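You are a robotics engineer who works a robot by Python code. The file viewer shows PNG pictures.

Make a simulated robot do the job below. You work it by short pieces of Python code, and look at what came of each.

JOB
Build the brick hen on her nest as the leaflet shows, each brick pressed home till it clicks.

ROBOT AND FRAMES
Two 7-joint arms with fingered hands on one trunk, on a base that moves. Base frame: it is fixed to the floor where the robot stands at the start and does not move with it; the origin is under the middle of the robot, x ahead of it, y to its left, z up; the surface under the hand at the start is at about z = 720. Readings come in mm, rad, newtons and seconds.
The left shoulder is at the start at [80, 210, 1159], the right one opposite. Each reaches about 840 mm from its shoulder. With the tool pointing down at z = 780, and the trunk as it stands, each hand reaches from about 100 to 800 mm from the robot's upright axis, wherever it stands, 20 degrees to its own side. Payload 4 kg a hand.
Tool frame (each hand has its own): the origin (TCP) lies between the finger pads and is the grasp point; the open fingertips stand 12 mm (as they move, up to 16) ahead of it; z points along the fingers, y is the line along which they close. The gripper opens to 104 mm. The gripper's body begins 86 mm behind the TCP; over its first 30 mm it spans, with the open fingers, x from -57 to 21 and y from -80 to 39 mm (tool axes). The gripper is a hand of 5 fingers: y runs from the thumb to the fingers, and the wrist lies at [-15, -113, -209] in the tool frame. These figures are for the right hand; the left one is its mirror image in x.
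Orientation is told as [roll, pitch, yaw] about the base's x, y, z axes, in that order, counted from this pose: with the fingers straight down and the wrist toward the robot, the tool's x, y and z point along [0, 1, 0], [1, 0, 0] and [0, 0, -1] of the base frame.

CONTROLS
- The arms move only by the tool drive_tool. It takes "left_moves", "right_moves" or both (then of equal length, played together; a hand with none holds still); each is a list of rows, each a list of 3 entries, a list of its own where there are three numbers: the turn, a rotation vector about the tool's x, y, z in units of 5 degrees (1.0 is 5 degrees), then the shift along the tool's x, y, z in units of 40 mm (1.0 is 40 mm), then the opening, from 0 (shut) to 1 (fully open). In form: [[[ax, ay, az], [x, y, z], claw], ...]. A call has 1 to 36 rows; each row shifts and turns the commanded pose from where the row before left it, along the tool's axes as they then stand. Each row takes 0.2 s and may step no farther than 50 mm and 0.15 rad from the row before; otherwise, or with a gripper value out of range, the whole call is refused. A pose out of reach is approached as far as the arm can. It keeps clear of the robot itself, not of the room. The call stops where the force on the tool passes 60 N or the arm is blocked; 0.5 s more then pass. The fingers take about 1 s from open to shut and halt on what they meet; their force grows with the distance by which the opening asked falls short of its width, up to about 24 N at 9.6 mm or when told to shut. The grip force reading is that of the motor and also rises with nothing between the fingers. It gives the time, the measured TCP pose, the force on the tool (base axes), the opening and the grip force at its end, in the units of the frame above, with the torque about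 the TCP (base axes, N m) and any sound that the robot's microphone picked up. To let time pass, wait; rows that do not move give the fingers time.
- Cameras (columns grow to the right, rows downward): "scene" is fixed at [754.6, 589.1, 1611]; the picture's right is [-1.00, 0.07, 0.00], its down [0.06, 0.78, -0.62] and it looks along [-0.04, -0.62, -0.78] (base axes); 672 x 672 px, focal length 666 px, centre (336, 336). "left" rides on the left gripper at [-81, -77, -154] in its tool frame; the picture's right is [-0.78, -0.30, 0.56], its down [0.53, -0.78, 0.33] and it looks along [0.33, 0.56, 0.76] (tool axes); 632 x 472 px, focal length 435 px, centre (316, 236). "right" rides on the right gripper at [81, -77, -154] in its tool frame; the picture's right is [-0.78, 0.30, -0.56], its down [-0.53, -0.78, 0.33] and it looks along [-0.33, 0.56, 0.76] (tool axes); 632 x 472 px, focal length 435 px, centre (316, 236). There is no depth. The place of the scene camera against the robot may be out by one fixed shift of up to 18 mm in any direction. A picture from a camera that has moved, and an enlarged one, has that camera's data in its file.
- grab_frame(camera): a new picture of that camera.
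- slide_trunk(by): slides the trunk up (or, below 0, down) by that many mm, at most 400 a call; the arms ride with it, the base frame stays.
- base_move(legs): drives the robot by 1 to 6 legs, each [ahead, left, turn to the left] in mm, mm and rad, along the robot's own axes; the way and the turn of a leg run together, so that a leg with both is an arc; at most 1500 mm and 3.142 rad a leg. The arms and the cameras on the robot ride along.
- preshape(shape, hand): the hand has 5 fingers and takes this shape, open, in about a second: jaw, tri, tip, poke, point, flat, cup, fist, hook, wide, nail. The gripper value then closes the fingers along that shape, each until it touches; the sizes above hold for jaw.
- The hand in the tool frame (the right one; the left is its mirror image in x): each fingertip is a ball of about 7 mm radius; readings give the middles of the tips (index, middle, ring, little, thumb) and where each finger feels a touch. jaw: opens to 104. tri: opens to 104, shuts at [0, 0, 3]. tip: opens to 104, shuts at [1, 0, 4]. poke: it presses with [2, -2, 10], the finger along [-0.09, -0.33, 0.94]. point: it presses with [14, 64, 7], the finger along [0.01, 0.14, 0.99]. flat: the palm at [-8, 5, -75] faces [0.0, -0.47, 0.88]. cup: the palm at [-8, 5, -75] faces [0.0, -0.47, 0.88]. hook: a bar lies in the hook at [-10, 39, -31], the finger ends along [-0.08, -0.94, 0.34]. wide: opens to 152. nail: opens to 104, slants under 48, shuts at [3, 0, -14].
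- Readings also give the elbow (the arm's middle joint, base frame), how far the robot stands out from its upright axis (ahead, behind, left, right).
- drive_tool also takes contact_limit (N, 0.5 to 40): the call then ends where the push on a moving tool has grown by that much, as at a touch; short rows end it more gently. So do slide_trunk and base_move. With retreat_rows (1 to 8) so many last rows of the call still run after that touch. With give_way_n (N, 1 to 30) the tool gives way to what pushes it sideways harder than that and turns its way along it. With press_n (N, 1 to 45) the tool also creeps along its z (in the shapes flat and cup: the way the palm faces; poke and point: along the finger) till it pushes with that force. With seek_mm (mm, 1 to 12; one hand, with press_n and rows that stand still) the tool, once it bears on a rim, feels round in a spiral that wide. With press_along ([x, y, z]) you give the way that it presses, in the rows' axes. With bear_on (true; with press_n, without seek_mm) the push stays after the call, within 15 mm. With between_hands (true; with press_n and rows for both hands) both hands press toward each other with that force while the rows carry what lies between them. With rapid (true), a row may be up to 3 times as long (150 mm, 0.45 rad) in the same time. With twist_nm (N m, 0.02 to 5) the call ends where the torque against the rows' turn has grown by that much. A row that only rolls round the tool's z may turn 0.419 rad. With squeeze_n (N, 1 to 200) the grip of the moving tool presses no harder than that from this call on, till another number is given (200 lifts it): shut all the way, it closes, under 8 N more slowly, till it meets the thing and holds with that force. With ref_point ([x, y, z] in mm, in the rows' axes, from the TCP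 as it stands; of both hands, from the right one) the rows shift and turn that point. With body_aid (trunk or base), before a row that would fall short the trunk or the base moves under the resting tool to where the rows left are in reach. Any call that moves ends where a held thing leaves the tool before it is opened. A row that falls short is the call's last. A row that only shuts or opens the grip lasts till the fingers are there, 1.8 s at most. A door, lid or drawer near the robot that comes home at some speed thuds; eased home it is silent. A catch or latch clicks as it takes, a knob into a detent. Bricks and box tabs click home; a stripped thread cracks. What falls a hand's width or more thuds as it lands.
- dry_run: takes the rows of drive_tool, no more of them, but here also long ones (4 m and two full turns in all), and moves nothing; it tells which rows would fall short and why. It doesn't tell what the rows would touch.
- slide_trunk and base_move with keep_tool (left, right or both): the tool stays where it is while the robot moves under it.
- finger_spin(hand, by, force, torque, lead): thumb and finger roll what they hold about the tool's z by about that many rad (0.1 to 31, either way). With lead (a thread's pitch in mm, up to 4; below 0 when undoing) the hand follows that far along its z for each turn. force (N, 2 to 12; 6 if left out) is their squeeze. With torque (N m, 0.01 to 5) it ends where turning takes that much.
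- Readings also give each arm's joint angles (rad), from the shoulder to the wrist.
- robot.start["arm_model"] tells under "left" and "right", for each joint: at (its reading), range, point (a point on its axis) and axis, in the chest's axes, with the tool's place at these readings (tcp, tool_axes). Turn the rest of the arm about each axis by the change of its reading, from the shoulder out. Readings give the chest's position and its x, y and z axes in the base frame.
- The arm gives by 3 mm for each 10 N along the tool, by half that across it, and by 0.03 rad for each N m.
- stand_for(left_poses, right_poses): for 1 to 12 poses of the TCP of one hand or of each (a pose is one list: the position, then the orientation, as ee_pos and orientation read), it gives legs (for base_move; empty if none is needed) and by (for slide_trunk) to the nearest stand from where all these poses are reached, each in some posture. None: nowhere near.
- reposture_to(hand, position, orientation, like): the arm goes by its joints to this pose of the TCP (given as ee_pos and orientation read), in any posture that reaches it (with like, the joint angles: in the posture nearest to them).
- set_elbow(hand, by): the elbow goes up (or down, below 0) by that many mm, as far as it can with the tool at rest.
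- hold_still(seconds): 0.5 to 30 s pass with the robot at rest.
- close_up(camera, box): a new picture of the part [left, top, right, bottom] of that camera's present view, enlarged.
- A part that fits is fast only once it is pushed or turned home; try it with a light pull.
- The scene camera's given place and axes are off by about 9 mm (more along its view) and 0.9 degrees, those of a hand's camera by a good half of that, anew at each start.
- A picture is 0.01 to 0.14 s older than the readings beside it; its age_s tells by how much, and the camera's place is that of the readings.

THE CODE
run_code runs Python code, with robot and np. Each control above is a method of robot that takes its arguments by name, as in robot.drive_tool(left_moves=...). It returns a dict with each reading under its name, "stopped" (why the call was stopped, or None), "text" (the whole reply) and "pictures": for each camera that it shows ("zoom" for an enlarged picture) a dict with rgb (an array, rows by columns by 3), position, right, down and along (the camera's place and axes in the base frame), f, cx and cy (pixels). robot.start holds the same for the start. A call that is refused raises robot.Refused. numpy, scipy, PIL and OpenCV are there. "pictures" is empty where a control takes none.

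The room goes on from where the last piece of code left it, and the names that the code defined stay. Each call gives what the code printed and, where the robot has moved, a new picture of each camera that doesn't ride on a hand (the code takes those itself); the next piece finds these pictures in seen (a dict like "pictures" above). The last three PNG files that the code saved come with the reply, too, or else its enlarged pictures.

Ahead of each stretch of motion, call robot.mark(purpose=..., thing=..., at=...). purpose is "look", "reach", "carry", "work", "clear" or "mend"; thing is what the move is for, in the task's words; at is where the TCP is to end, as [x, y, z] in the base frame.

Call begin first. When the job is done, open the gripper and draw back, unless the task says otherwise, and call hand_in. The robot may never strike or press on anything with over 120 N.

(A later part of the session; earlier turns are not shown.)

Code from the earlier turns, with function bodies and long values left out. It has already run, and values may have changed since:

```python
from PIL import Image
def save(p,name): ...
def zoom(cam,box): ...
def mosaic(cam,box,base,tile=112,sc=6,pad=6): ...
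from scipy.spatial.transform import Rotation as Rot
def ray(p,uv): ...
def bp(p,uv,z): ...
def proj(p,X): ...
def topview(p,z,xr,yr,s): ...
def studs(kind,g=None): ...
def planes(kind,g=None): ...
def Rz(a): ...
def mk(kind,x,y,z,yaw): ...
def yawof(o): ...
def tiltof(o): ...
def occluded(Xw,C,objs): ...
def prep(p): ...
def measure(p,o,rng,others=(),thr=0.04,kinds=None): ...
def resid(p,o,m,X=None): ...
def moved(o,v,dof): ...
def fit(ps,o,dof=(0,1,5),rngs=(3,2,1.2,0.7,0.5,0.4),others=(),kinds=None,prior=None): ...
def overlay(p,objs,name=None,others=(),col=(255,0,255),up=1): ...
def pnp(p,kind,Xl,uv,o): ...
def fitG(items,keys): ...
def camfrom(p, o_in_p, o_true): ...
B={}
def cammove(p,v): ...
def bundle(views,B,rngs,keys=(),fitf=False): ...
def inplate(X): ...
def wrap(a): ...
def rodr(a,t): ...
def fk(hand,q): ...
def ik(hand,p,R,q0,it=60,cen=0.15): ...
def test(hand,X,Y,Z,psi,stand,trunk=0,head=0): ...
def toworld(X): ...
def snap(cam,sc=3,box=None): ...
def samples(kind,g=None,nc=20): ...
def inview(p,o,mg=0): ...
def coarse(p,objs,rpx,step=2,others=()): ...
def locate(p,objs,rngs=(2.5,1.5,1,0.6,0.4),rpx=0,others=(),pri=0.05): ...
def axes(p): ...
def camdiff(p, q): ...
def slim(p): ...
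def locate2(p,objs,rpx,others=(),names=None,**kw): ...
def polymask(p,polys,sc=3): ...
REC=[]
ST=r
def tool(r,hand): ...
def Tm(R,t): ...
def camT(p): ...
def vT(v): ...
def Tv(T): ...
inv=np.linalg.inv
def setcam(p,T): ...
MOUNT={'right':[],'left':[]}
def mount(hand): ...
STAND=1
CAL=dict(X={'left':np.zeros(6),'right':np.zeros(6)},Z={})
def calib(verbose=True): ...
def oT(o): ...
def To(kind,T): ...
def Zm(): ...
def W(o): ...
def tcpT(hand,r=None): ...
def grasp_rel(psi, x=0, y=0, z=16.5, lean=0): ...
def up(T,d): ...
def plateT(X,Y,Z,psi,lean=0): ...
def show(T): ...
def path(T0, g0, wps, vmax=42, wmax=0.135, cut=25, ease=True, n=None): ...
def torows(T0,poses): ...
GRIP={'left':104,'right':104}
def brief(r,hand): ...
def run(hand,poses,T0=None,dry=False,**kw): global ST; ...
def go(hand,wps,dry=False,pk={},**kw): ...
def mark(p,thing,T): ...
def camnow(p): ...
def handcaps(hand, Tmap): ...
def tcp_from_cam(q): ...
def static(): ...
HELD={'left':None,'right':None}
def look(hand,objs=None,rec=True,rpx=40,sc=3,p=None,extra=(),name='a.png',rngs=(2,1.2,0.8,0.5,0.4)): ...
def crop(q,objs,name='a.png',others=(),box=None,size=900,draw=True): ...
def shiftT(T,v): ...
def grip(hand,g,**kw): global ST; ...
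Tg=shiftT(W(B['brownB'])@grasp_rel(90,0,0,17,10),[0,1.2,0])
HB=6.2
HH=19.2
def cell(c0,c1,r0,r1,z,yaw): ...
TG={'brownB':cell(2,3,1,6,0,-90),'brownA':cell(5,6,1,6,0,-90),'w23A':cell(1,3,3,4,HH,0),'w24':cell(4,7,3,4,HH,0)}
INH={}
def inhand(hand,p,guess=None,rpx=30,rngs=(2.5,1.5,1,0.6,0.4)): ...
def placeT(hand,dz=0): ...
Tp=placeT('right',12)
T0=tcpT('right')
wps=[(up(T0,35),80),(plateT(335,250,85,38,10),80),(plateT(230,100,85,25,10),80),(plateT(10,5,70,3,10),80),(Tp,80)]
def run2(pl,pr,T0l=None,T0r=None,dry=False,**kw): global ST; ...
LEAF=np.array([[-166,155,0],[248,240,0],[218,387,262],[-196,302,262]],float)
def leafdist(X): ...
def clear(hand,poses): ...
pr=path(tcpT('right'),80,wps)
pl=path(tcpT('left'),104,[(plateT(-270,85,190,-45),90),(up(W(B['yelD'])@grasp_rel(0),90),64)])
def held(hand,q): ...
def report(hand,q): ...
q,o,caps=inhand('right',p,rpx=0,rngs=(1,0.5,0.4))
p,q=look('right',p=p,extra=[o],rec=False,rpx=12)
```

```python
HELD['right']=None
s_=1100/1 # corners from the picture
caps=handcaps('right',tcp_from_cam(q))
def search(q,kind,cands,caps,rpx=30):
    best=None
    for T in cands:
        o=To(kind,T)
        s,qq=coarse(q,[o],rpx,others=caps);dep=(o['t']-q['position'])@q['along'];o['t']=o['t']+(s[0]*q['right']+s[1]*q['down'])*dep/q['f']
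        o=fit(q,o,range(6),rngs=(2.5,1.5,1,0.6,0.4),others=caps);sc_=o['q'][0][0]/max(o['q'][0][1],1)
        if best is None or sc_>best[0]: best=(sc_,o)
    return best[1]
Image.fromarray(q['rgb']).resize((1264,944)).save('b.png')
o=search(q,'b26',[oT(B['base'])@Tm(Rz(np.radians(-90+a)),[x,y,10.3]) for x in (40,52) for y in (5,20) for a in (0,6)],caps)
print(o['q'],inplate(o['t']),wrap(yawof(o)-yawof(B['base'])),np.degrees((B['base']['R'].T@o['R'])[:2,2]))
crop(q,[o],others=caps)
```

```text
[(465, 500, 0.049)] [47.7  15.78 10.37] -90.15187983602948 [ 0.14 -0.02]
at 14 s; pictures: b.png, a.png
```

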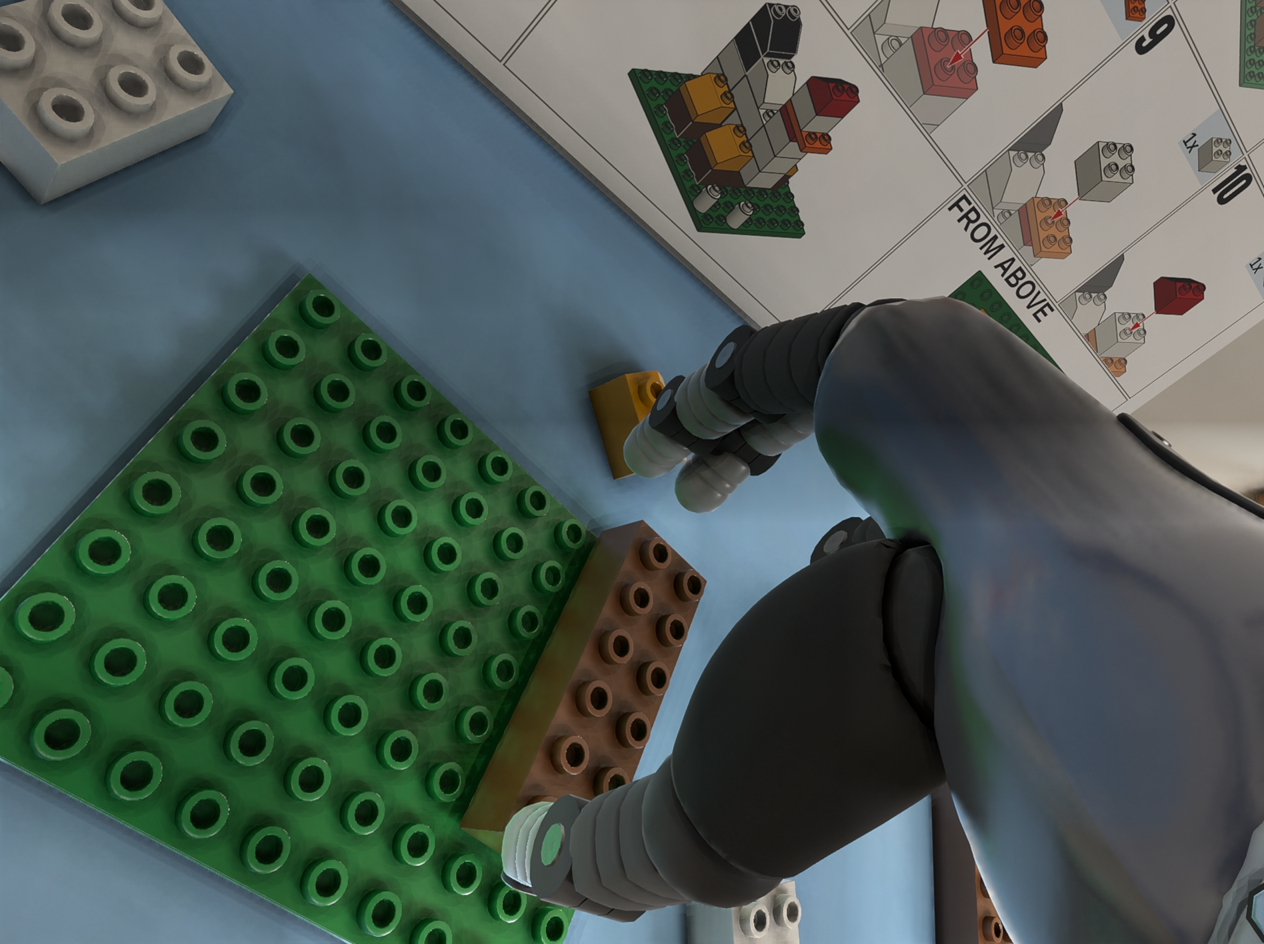

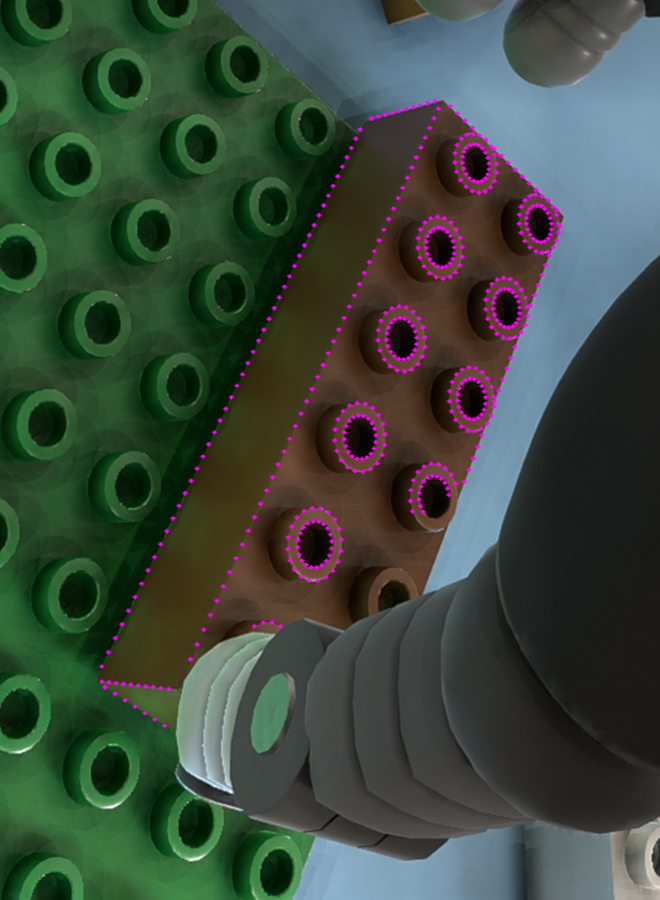

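```python
B['brownB']=dict(kind='b26',R=B['base']['R']@Rz(np.radians(-90.15)),t=o['t'])
Tc=Zm()@tcp_from_cam(q)
Tg=W(B['brownB'])@grasp_rel(180,0,0,17.3);print(show(Tg))
mark('mend','brown 2x6 brick that fell on the plate',Tg)
ps=path(Tc,78,[(plateT(45,15,58,78,1),56),(up(Tg,14),56),(Tg,56)],cut=12)
print(len(ps),clear('right',ps))
r=run('right',ps,T0=Tc)
if not r['stopped']: r=grip('right',18)
p=snap('right');MOUNT['right'].append(inv(tcpT('right'))@camT(p))
HELD['right']='brownB'
q,o,caps=inhand('right',p,guess=inv(Tg)@W(B['brownB']))
p,q=look('right',p=p,extra=[o],rpx=20);o=held('right',q);print(inplate(o['t']),np.degrees((B['base']['R'].T@o['R'])[:2,2]))
crop(q,[o],others=caps)
```

```text
XYZ [47.7 15.8 27.7] psi 89.8 ztilt [-0.  0.]
14 140
{'t': 17.9, 'stopped': None, 'ft_force': [0.9, 0.1, -0.5], 'moment': [0.02, -0.01, -0.05], 'width': 55.5, 'gripper_force': 0.1, 'fingertips': [[7.5, 34.5, 3.9], [-8.9, 35.2, 4.2], [-25.0, -7.4, -55.1], [-37.0, -8.7, -62.6], [0.0, -35.8, 3.5]], 'joint angles': [-0.093, 0.098, -0.236, 1.742, 0.634, -1.599, -1.166], 'elbow': [353.3, -15.8, 854.6]}
{"right joints allow a turn about the tool's z of": [2.443, -2.967]}
XYZ [48.  16.8 26.5] psi 89.7 ztilt [-0. -0.]
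err tool [-1.01 -0.26  1.17] [-0.02  0.02  0.12]
{'t': 19.4, 'stopped': None, 'ft_force': [-0.9, 0.1, -1.1], 'moment': [-0.03, -0.02, -0.04], 'width': 23.6, 'gripper_force': 20.1, 'fingertips': [[9.3, 18.7, 3.8], [-8.1, 20.6, 3.7], [-25.8, -7.1, -61.4], [-36.2, -8.5, -67.0], [0.5, -21.3, 3.0]], 'joint angles': [-0.094, 0.098, -0.236, 1.742, 0.634, -1.599, -1.166], 'elbow': [353.3, -15.8, 854.6]}
{'left_mean force': [0.12, -0.12, -0.04], 'right_mean force': [0.25, 0.02, 0.26], 'right_touch': [[8.4, 14.8, 4.4], [-7.3, 15.8, 4.1], None, None, [-0.2, -16.2, 3.7]], "right joints allow a turn about the tool's z of": [2.443, -2.967]}
XYZ [47.9 16.9 26.6] psi 89.7 ztilt [-0. -0.]
in hand [(389, 420, 0.033)] at [ 1.99 -0.3  16.23] change [1.99 0.3  1.07 1.   0.38 0.79]
fit [('b23', 169, 301), ('p22', 113, 242), ('b22', 172, 260), ('b22', 155, 272), ('b22', 14, 23), ('b22', 57, 115), ('slope', 124, 205), ('slope', 84, 203), ('egg', 11, 25), ('base', 454, 1361)]
vs predicted [ 0.87 -0.67  0.83 -0.51  0.5   0.14]
tcp by picture: XYZ [47.4 17.5 26.1] psi 89.6 ztilt [-0.1  0. ]
[47.65 15.52  9.9 ] [-0.94 -0.4 ]
at 19 s; pictures: scene, a.png
```

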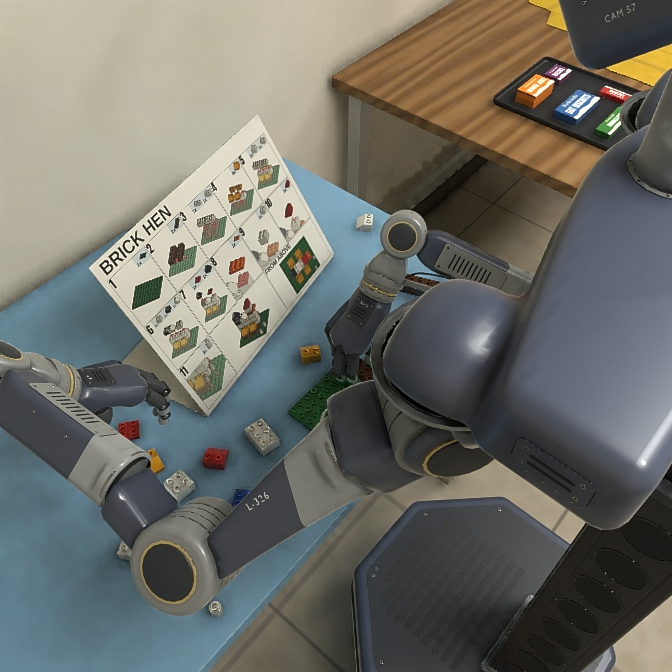

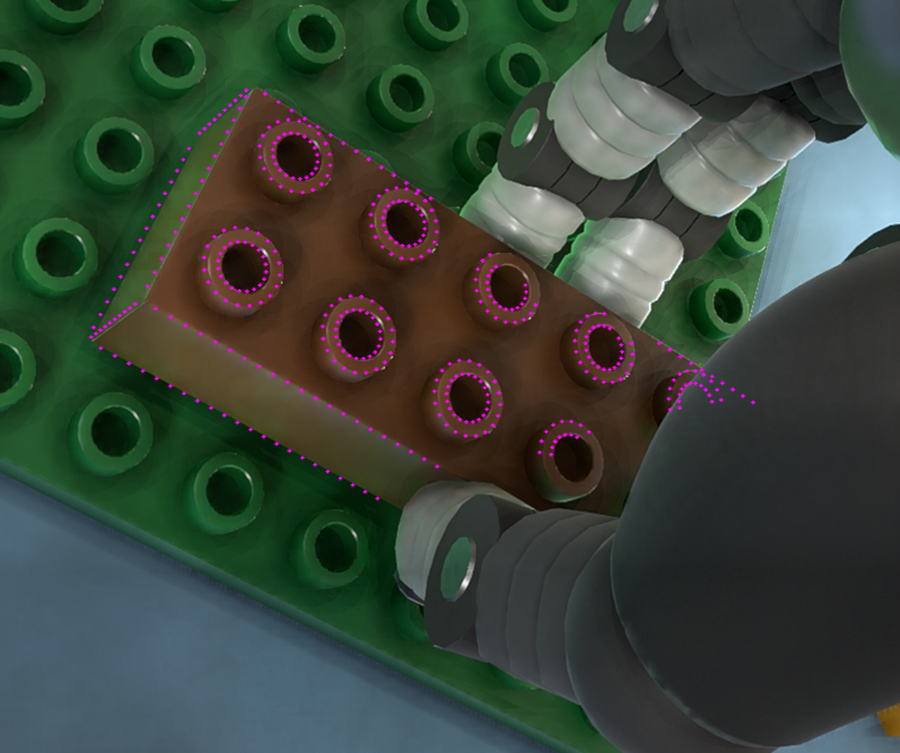

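```python
REC.pop();calib(False)
INC={}
def mnt(hand): return mount(hand)@vT(CAL['X'][hand])
def getINH(hand): return mnt(hand)@INC[hand]
def inhand(hand,p,guess=None,rpx=30,rngs=(2.5,1.5,1,0.6,0.4,0.3)):
    n=HELD[hand];q=camnow(p);prep(p);q['im']=p['im'];Tc=tcp_from_cam(q);caps=handcaps(hand,Tc);g0=getINH(hand) if guess is None else guess
    o=To(B[n]['kind'],Tc@g0)
    if rpx:
        s,qq=coarse(q,[o],rpx,step=1 if rpx<20 else 2,others=caps);dep=(o['t']-q['position'])@q['along'];o['t']=o['t']+(s[0]*q['right']+s[1]*q['down'])*dep/q['f']
    o=fit(q,o,range(6),rngs=rngs,others=caps);INC[hand]=inv(camT(q))@oT(o);Tn=getINH(hand)
    print('in hand',o['q'],'at',Tn[:3,3],'change',Tv(inv(g0)@Tn)*[1,1,1,.191,.191,.191])
    return q,o,caps
def held(hand,q): return To(B[HELD[hand]]['kind'],camT(q)@INC[hand])
def placeT(hand,dz=0): return up(W(B['base'])@TG[HELD[hand]],dz)@inv(getINH(hand))
PLACED=[]
def asm(): return [B['base']]+[B[n] for n in PLACED]
def loose(): return [o for n,o in B.items() if n!='base' and n not in PLACED and n not in HELD.values()]
q,o,caps=inhand('right',p,guess=INH['right'],rpx=0)
_,qa=look('right',objs=asm(),p=p,extra=[o],rpx=20,rec=False)
_,ql=look('right',objs=loose(),p=p,extra=[o],rpx=20,rec=False)
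print('plate moved?',Tv(inv(oT(B['base']))@camT(ql)@inv(camT(qa))@oT(B['base']))*[1,1,1,.191,.191,.191])
report('right',qa)
crop(qa,[B['base'],held('right',qa)],others=handcaps('right',tcp_from_cam(qa)),size=1100)
zl=snap('left',2);save(zl,'b.png')
```

```text
in hand [(394, 421, 0.032)] at [ 1.98 -0.25 16.18] change [-0.02 -0.05  0.06  0.    0.   -0.  ]
fit [('base', 1292, 1359)]
vs predicted [ 0.95 -1.11 -0.12 -1.65  0.86  1.74]
tcp by picture: XYZ [47.9 17.9 26.7] psi 89.3 ztilt [-0. -0.]
fit [('b23', 275, 299), ('p22', 114, 243), ('b22', 186, 260), ('b22', 168, 272), ('b22', 21, 23), ('b22', 76, 118), ('slope', 127, 206), ('slope', 120, 203), ('egg', 23, 26)]
vs predicted [ 0.58 -0.   -0.75 -0.53  0.33 -0.01]
tcp by picture: XYZ [48.6 17.5 26.7] psi 89.7 ztilt [-0.  0.]
plate moved? [ 0.86 -0.66 -0.03  0.04  0.01  0.41]
held - target (plate axes): shift [80.11 15.9   4.31] turn deg [ 0.36 -0.99  0.09]
at 19 s; pictures: a.png, b.png
```

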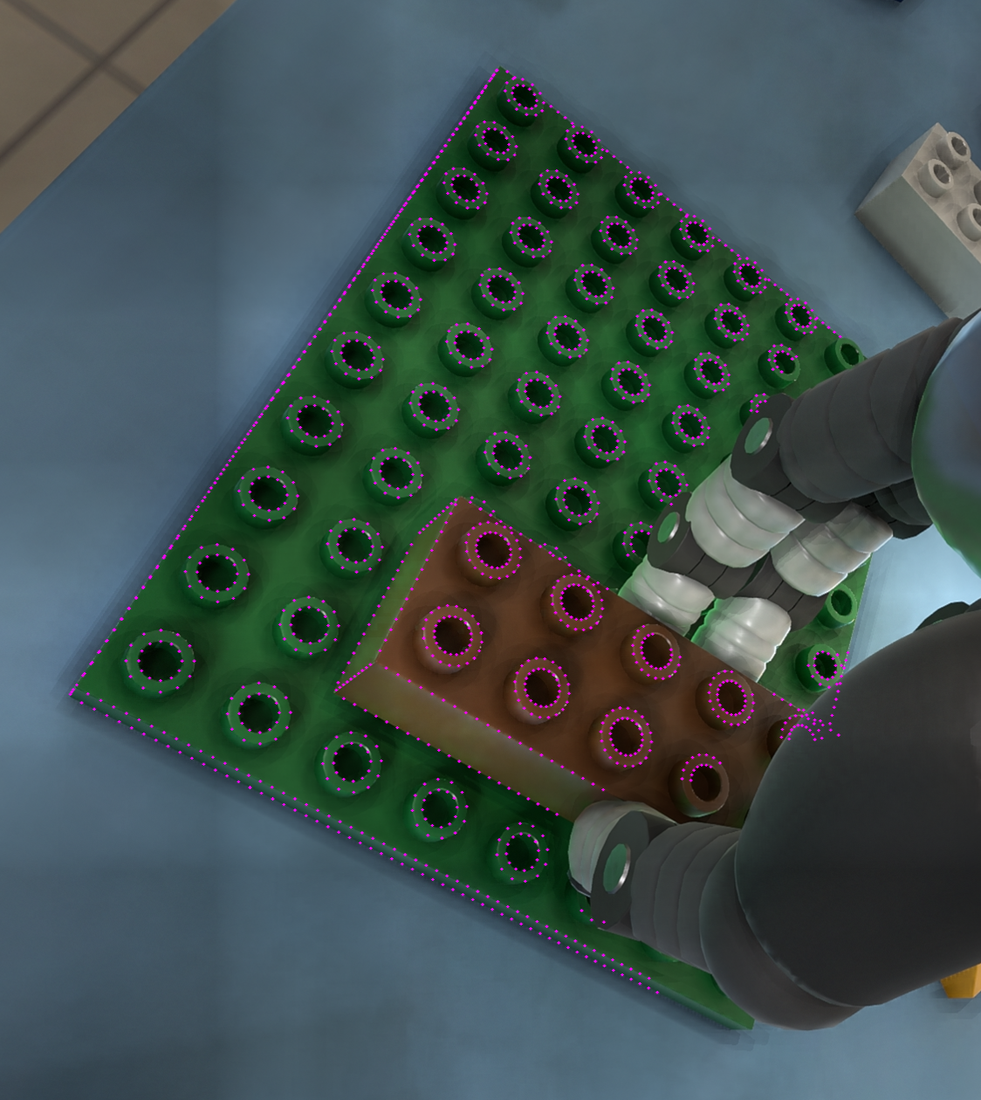

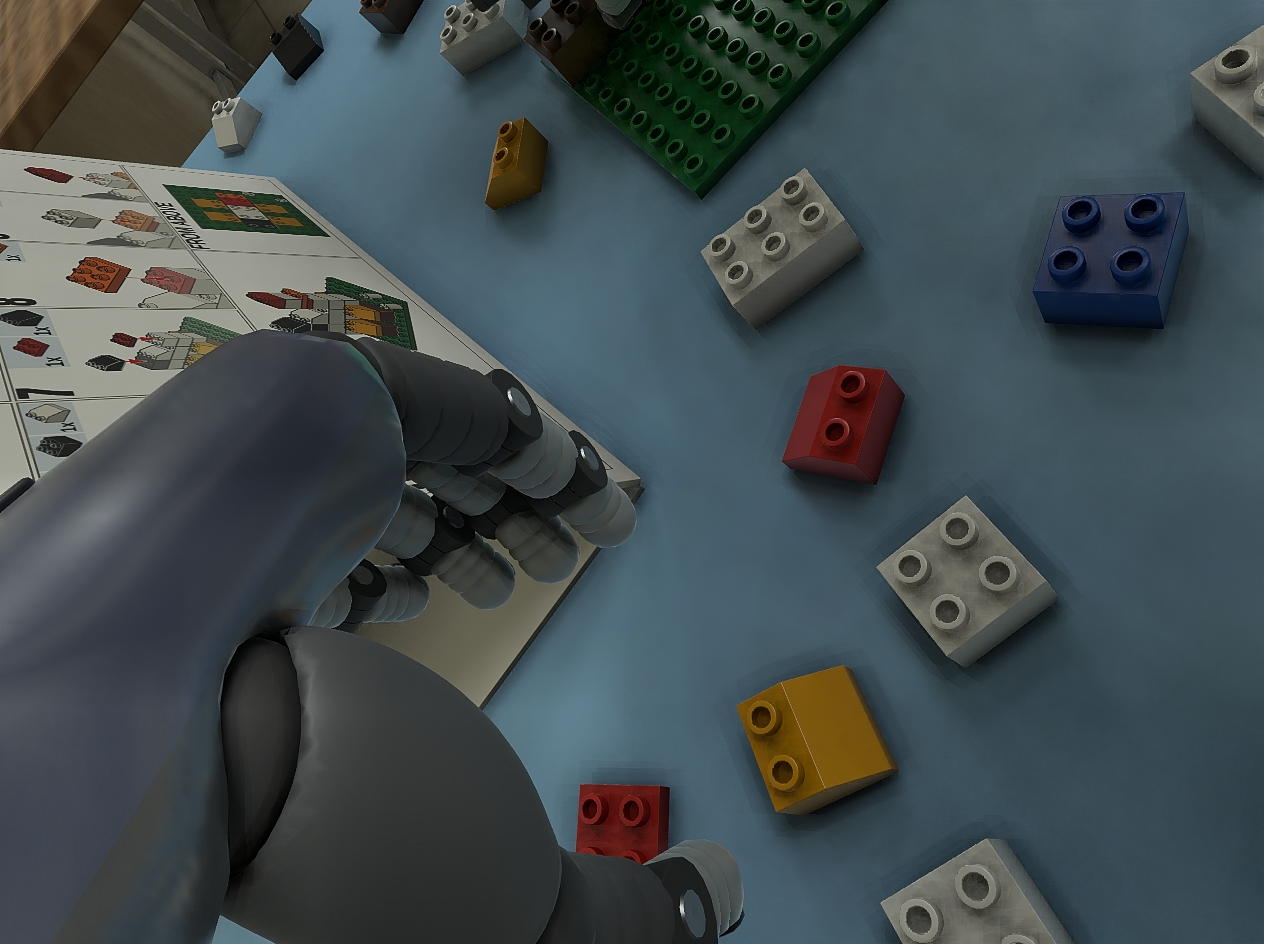

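```python
def setbase(T):
    T0=oT(B['base']);y=np.arctan2(T[1,0],T[0,0]);T=Tm(Rz(y),[T[0,3],T[1,3],T0[2,3]]);B['base']=To('base',T)
    for n in PLACED: B[n]=To(B[n]['kind'],T@TG[n])
REC.append(dict(cam='right',nom=slim(p),fit=slim(ql),stand=STAND))
setbase(camT(ql)@inv(camT(qa))@oT(B['base']))
pl_,ql_=look('left',objs=loose(),rpx=40);calib()
crop(ql,[],box=(750,550,1350,1300),draw=False,size=1125)
```

```text
fit [('b26', 59, 79), ('b23', 185, 263), ('b23', 335, 356), ('p22', 66, 70), ('b22', 83, 95), ('b22', 257, 262), ('b22', 137, 139), ('b22', 249, 286), ('slope', 170, 207), ('slope', 193, 214), ('slope', 203, 222), ('slope', 97, 205), ('slope', 100, 204)]
vs predicted [ 0.69 -0.68  0.43 -0.25  0.44  0.04]
tcp by picture: XYZ [-281.2  157.2  107.5] psi -103.0 ztilt [ 0.2 -0.3]
X [ 0.28 -5.65 12.63  1.89  1.89  0.64] [ 3.94  1.52 -4.    1.34 -3.98 -0.81] Z [-0.57 -0.03 -0.12  5.84  3.5   4.29  6.48  4.36  4.29]
sd [0.45 0.41 0.65 0.3  0.27 0.34 0.43 0.37 0.64 0.3  0.26 0.31 0.67 0.16 0.16 0.51 0.58 0.43 0.33 0.36 0.35]
res [0.87 1.29 2.08 0.92 2.46 0.33 1.15 0.63] [-0.19  0.45 -0.07  0.24  0.53 -2.87  0.08 -0.02  0.4  -0.83 -0.54 -0.5 ]
at 19 s; pictures: a.png
```

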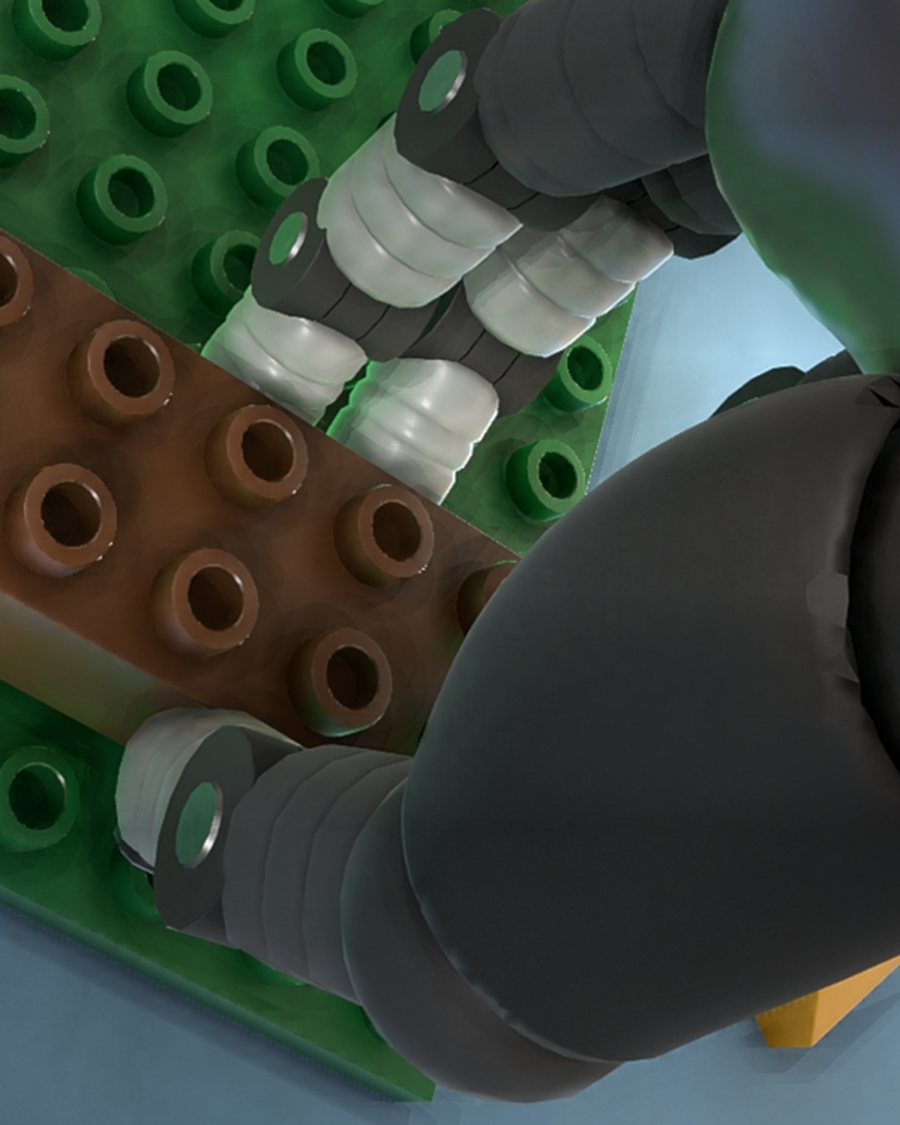

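```python
qt=setcam(p,mnt('right'))
for nm,u,x in (('DIP',[942,709],17),('PIP',[1045,604],18),('IP',[883,1099],9.5)):
    d=ray(qt,u)[0];t=(x-qt['position'][0])/d[0];print(nm,qt['position']+t*d)
```

```text
DIP [17.   28.68 -8.04]
PIP [ 18.    36.98 -31.1 ]
IP [  9.5  -30.95 -18.02]
at 19 s; pictures: none, as the robot has not moved
```

```python
TG['brownB'],TG['brownA']=cell(5,6,1,6,0,-90),cell(2,3,1,6,0,-90)
Tc=Zm()@tcp_from_cam(ql);GRIP['right']=12
mark('carry','first brown 2x6 brick to the plate',placeT('right'))
ps=path(Tc,12,[(up(Tc,12),12),(placeT('right',16),12),(placeT('right',8),12)],vmax=16,cut=5)
r=run('right',ps,T0=Tc)
def aim(hand,name='a.png',rpx=16,rec=True):
    p=snap(hand);MOUNT[hand].append(inv(tcpT(hand))@camT(p))
    q,o,caps=inhand(hand,p,rpx=rpx)
    _,qa=look(hand,objs=asm(),p=p,extra=[o],rpx=24,rec=False)
    report(hand,qa);crop(qa,[held(hand,qa)],others=handcaps(hand,tcp_from_cam(qa))+asm(),size=800,name=name)
    return p,qa
p,qa=aim('right')
```

```text
{'t': 20.8, 'stopped': None, 'ft_force': [0.1, -0.1, -0.3], 'moment': [0.0, 0.01, -0.01], 'width': 23.1, 'gripper_force': 23.7, 'fingertips': [[6.7, 18.9, 3.5], [-8.2, 18.7, 4.9], [-25.2, -4.1, -65.8], [-37.4, -5.9, -71.3], [0.5, -21.3, 3.0]], 'joint angles': [-0.157, 0.086, -0.284, 1.761, 0.621, -1.539, -1.068], 'elbow': [352.9, -12.3, 856.4]}
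{'right_touch': [[8.0, 15.3, 3.4], [-8.1, 15.6, 4.0], None, None, [-0.1, -17.0, 3.1]], "right joints allow a turn about the tool's z of": [2.269, -2.967]}
XYZ [14.4  0.1 30.7] psi 89.4 ztilt [-0.9 -0.4]
err tool [ 1.84  1.52 -0.02] [ 0.12 -0.06 -0.15]
in hand [(369, 414, 0.037)] at [ 1.72 -0.59 16.47] change [ 0.04  0.24 -0.13  0.08 -0.11 -0.57]
fit [('base', 1132, 1237)]
vs predicted [-0.57  0.17  0.32 -1.79  0.65  1.26]
tcp by picture: XYZ [15.2  1.3 30.6] psi 89.1 ztilt [-0.9 -0.4]
held - target (plate axes): shift [-0.5 -0.5  7.9] turn deg [-0.13 -0.18 -0.78]
at 21 s; pictures: scene, a.png
```

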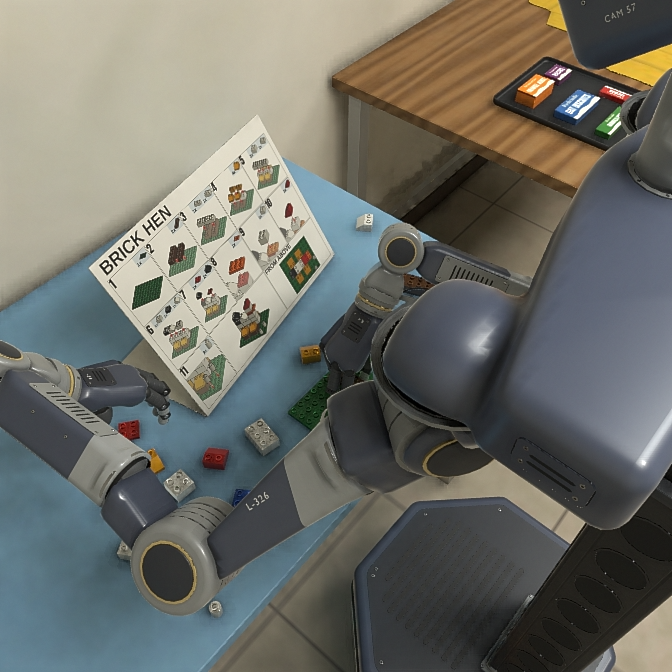

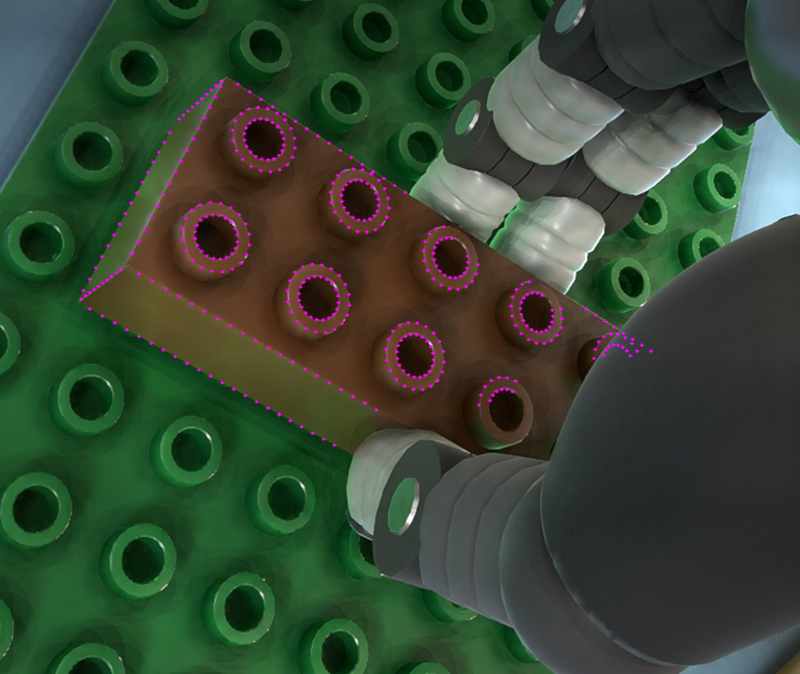

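```python
def press(hand,qa,depth=-3,limit=25,step=2.0,hold=1):
    Tc=Zm()@tcp_from_cam(qa);g=GRIP[hand]
    ps=path(Tc,g,[(placeT(hand,5.8),g)],vmax=3,wmax=0.02,ease=False)
    n=int(np.ceil((5.8-depth)/step));ps+=[(placeT(hand,z_),g) for z_ in np.linspace(5.8,depth,n+1)[1:]];ps+=[ps[-1]]*hold
    return run(hand,ps,T0=Tc,contact_limit=limit)
mark('work','press the brown 2x6 brick home',placeT('right'))
r=press('right',qa,depth=-3)
p,qa=aim('right')
```

```text
{'t': 22.4, 'stopped': None, 'ft_force': [-3.3, -0.8, 14.6], 'moment': [-0.06, 0.1, 0.02], 'width': 23.1, 'gripper_force': 23.6, 'fingertips': [[6.7, 18.9, 3.5], [-8.2, 18.7, 4.9], [-25.2, -4.1, -65.8], [-37.4, -5.9, -71.3], [0.4, -20.8, 2.9]], 'joint angles': [-0.154, 0.087, -0.281, 1.74, 0.63, -1.529, -1.101], 'elbow': [352.9, -12.3, 856.4]}
{'right_touch': [[8.5, 15.6, 4.3], [-8.2, 15.8, 4.0], None, None, [1.1, -17.2, 3.1]], "right joints allow a turn about the tool's z of": [2.443, -2.967]}
XYZ [15.4  1.4 26.6] psi 90.3 ztilt [-1.3  0.1]
err tool [ 0.42  0.51 -6.92] [-0.22 -0.38 -0.45]
in hand [(379, 415, 0.033)] at [ 1.8  -0.89 15.51] change [ 0.29  0.35  0.98  0.38 -0.52 -0.2 ]
fit [('base', 1126, 1228)]
vs predicted [-0.93 -0.57  0.09 -1.07  0.86  0.63]
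tcp by picture: XYZ [15.4  2.7 26.2] psi 90.0 ztilt [-1.3  0.1]
held - target (plate axes): shift [-0.05  0.91  4.47] turn deg [-0.15 -0.21 -0.07]
at 22 s; pictures: scene, a.png
```

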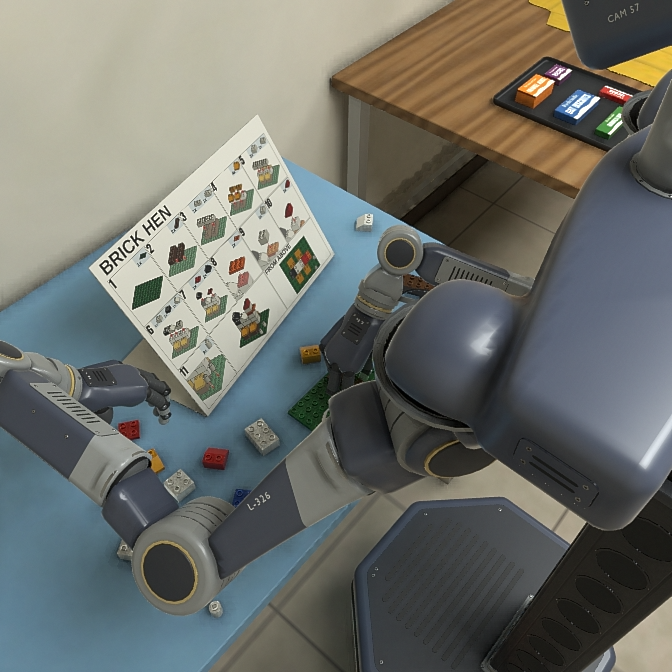

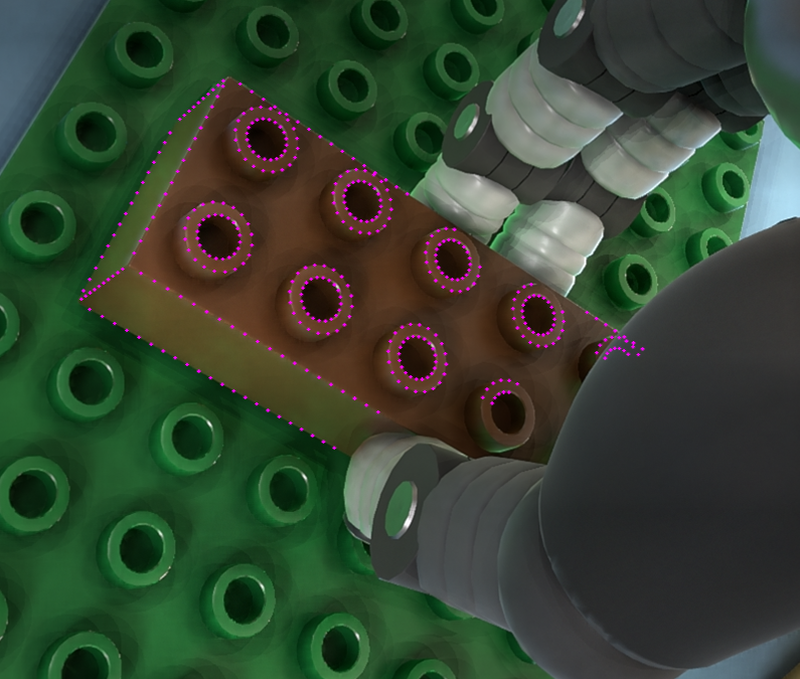

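```python
def nudge(hand,steps,**kw):
    # steps: shifts in plate axes (mm), applied to the commanded pose
    global ST
    Rt=tcpT(hand)[:3,:3];Rp=W(B['base'])[:3,:3]
    rows=[[[0,0,0],(Rt.T@Rp@np.array(s,float)/40).tolist(),float(np.clip(GRIP[hand]/104,0,1))] for s in steps]
    r=robot.drive_tool(**{hand+'_moves':rows},**kw);ST=r;brief(r,hand);print('force plate axes',Rp.T@np.array(r[hand+'_ft_force']));return r
r=nudge('right',[(0.4,-0.9,0),(0.3,-0.7,0),(0,0,-2),(0,0,-2),(0,0,0),(0,0,0)])
p,qa=aim('right')
```

```text
{'t': 23.7, 'stopped': None, 'ft_force': [-2.2, -1.5, 20.3], 'moment': [-0.05, 0.11, 0.0], 'width': 23.7, 'gripper_force': 24.2, 'fingertips': [[6.7, 18.9, 3.5], [-7.9, 18.7, 3.0], [-25.2, -4.1, -65.8], [-37.4, -5.9, -71.3], [0.0, -21.4, 2.8]], 'joint angles': [-0.154, 0.082, -0.281, 1.742, 0.63, -1.524, -1.103], 'elbow': [348.4, -15.3, 858.9]}
{'left_mean force': [-0.27, -0.07, 0.08], 'right_mean force': [-1.78, -2.0, 20.52], 'right_touch': [[8.1, 15.5, 4.7], [-8.4, 14.5, 3.4], None, None, [0.4, -17.6, 2.4]], "right joints allow a turn about the tool's z of": [2.443, -2.967]}
XYZ [15.1  1.2 26.1] psi 90.2 ztilt [-1.5  0.3]
force plate axes [ 2.59 -0.58 20.3 ]
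in hand [(380, 415, 0.032)] at [ 1.73 -1.11 14.95] change [-0.16  0.2   0.53 -0.   -0.18  0.06]
fit [('base', 1094, 1213)]
vs predicted [ 0.64  0.06  1.38 -1.74  1.3   1.26]
tcp by picture: XYZ [15.2  2.6 25.7] psi 89.9 ztilt [-1.4  0.3]
held - target (plate axes): shift [-0.06  0.91  4.48] turn deg [-0.14 -0.12 -0.09]
at 24 s; pictures: scene, a.png
```

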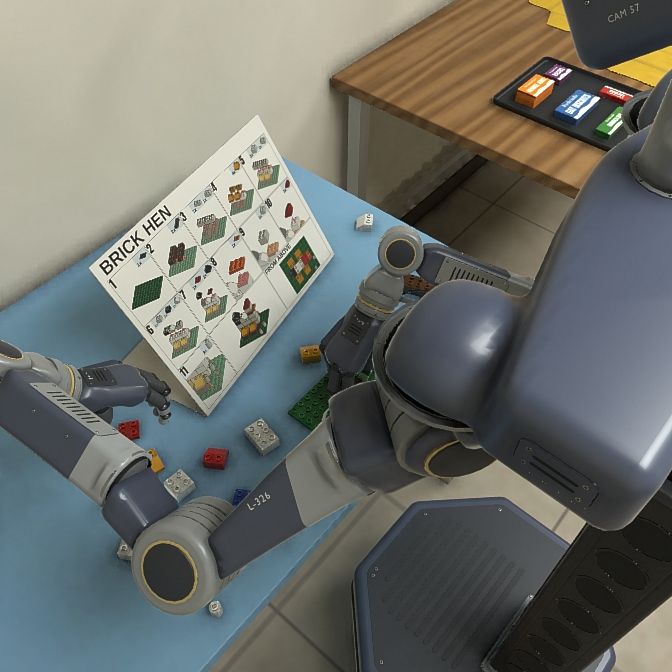

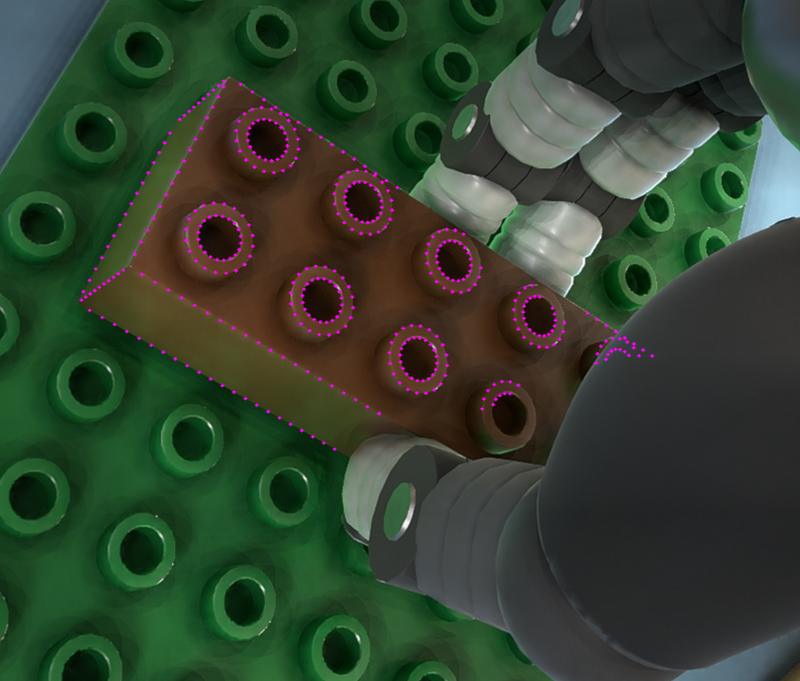

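```python
def seek(hand,n=30,mm=2,rows=2,**kw):
    global ST
    r=robot.drive_tool(**{hand+'_moves':[[[0,0,0],[0,0,0],float(np.clip(GRIP[hand]/104,0,1))]]*rows},press_n=n,seek_mm=mm,**kw);ST=r;brief(r,hand);return r
r=nudge('right',[(0,0.3,4),(0,0.4,4.5)])
r=seek('right',30,2)
p,qa=aim('right')
```

```text
{'t': 24.4, 'stopped': None, 'ft_force': [-0.1, 0.0, 3.3], 'moment': [0.05, 0.0, -0.06], 'width': 23.2, 'gripper_force': 24.2, 'fingertips': [[6.7, 18.9, 3.5], [-8.0, 18.6, 4.1], [-25.2, -4.1, -65.8], [-37.4, -5.9, -71.3], [0.4, -21.3, 3.5]], 'joint angles': [-0.154, 0.086, -0.283, 1.747, 0.628, -1.534, -1.096], 'elbow': [351.4, -14.7, 857.6]}
{'right_touch': [[8.0, 14.8, 4.0], [-7.6, 14.4, 3.6], None, None, [1.3, -16.6, 3.6]], "right joints allow a turn about the tool's z of": [2.443, -2.967]}
XYZ [14.8  1.7 28.4] psi 90.3 ztilt [-1.1  0. ]
force plate axes [ 0.07 -0.07  3.3 ]
{'t': 41.2, 'stopped': None, 'ft_force': [-2.2, -1.5, 3.8], 'moment': [0.0, 0.0, -0.04], 'width': 23.8, 'gripper_force': 24.4, 'fingertips': [[8.4, 18.3, 3.8], [-9.2, 17.8, 2.3], [-25.2, -4.1, -65.8], [-37.4, -5.9, -71.3], [0.0, -22.7, 3.7]], 'joint angles': [-0.162, 0.141, -0.284, 1.684, 0.642, -1.583, -1.063], 'elbow': [365.0, -23.7, 857.2]}
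{'left_mean force': [-0.07, -0.01, 0.01], 'right_mean force': [-0.35, 0.06, 8.21], 'right_touch': [[7.4, 13.3, 4.0], [-9.0, 14.2, 2.9], None, None, [-0.2, -18.4, 3.7]], "right joints allow a turn about the tool's z of": [2.269, -2.793], 'the right tool went since the first touch': [0.5, -1.3, -3.4]}
XYZ [15.2  2.5 23.2] psi 90.9 ztilt [ 0.5 -3.6]
in hand [(381, 413, 0.029)] at [ 0.93 -1.64 15.2 ] change [-0.78  0.51 -0.25 -1.69  2.1  -0.86]
fit [('base', 1089, 1202)]
vs predicted [-0.74 -1.55  0.19 -0.47  0.39  0.37]
tcp by picture: XYZ [14.4  1.7 23.2] psi 90.8 ztilt [ 0.6 -3.6]
held - target (plate axes): shift [ 0.18 -0.17  1.91] turn deg [-1.93 -0.33 -0.01]
at 41 s; pictures: scene, a.png
```

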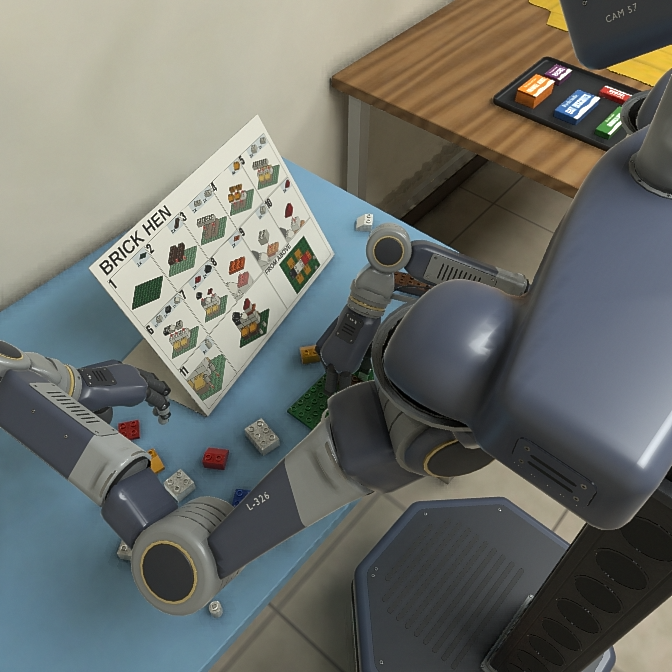

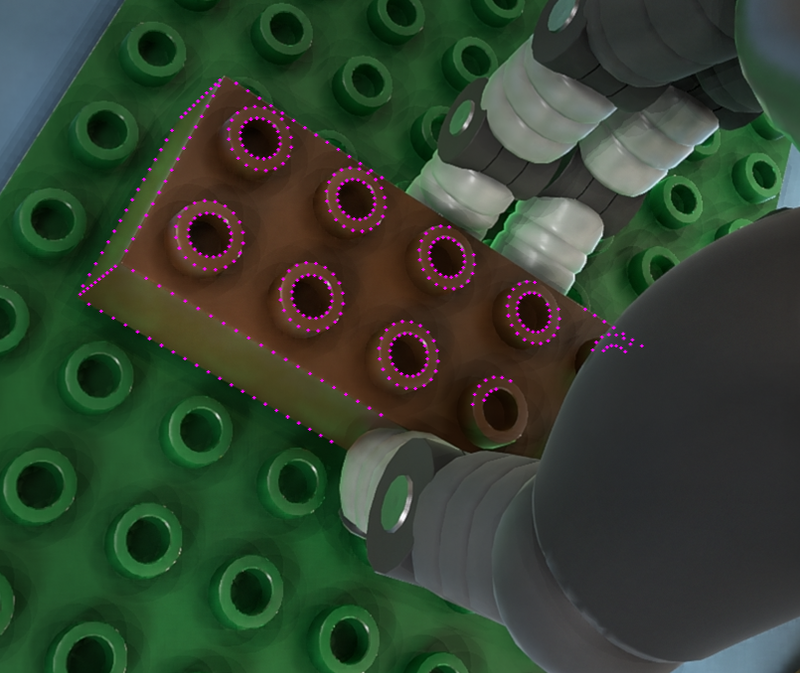

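```python
print(r['text'][-700:])
Tc=Zm()@tcp_from_cam(qa);g=GRIP['right']
Tb=W(B['base'])@TG['brownB']
def pressT(hand,dz,rx=0,ry=0,dx=0,dy=0):
    Tb=W(B['base'])@Tm(np.eye(3),[dx,dy,dz])@TG[HELD[hand]];Rp=W(B['base'])[:3,:3]
    Tb[:3,:3]=Rp@Rot.from_rotvec(np.radians([rx,ry,0])).as_matrix()@Rp.T@Tb[:3,:3];return Tb@inv(getINH(hand))
ps=[(pressT('right',z_,rx),g) for z_,rx in ((0.5,-0.7),(-2,0.5),(-4.5,1),(-7,1),(-9,1),(-11,1),(-11,1),(-11,1))]
mark('work','press the brown 2x6 brick home',placeT('right'))
r=run('right',ps,T0=Tc,contact_limit=30)
p,qa=aim('right')
```

```text
hape: tri
right_fingertips: [[8.4, 18.3, 3.8], [-9.2, 17.8, 2.3], [-25.2, -4.1, -65.8], [-37.4, -5.9, -71.3], [0.0, -22.7, 3.7]]
right_touch: [[7.4, 13.3, 4.0], [-9.0, 14.2, 2.9], -, -, [-0.2, -18.4, 3.7]]
right_joint angles: [-0.162, 0.141, -0.284, 1.684, 0.642, -1.583, -1.063]
right_elbow: [365.0, -23.7, 857.2]
right joints allow a turn about the tool's z of: [2.269, -2.793]
the right tool went since the first touch: [0.5, -1.3, -3.4]
trunk travel left (down, up): [-534.0, 306.0]
robot x, y, heading: [438.2, 198.5, -0.783]
stands out: [550.0, 270.0, 487.0, 283.0]
chest position: [440.8, 198.1, 1159.1]
chest axes: [[0.7112, -0.703, -0.0018], [0.703, 0.7112, -0.0008], [0.0018, -0.0007, 1.0]]
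{'t': 43.0, 'stopped': None, 'ft_force': [-4.6, -2.1, 31.1], 'moment': [0.09, 0.17, -0.01], 'width': 24.9, 'gripper_force': 23.6, 'fingertips': [[7.9, 17.5, 3.2], [-8.9, 16.8, 2.3], [-25.2, -4.1, -65.8], [-37.4, -5.9, -71.3], [1.6, -22.9, 4.0]], 'joint angles': [-0.161, 0.108, -0.288, 1.71, 0.623, -1.538, -1.096], 'elbow': [356.9, -19.1, 858.4]}
{'left_mean force': [0.16, 0.11, 0.07], 'right_mean force': [-4.36, -2.26, 30.84], 'right_touch': [[8.6, 15.0, 7.1], [-9.1, 13.4, 2.4], None, None, [-0.4, -19.4, 4.5]], "right joints allow a turn about the tool's z of": [2.443, -2.793]}
XYZ [14.4  3.6 22.7] psi 91.1 ztilt [-0.2 -0.6]
err tool [ -2.35  -0.24 -12.35] [-0.38 -0.08 -0.28]
in hand [(375, 398, 0.033)] at [ 1.74 -2.64 14.11] change [ 0.71  0.91  1.11  0.62 -3.01 -0.08]
fit [('base', 1050, 1193)]
vs predicted [-0.88 -2.17  1.08 -0.26  0.23  0.14]
tcp by picture: XYZ [13.5  1.7 22.2] psi 90.9 ztilt [-0.1 -0.5]
held - target (plate axes): shift [ 0.17 -0.12  1.88] turn deg [-1.82 -0.29 -0.05]
at 43 s; pictures: scene, a.png
```

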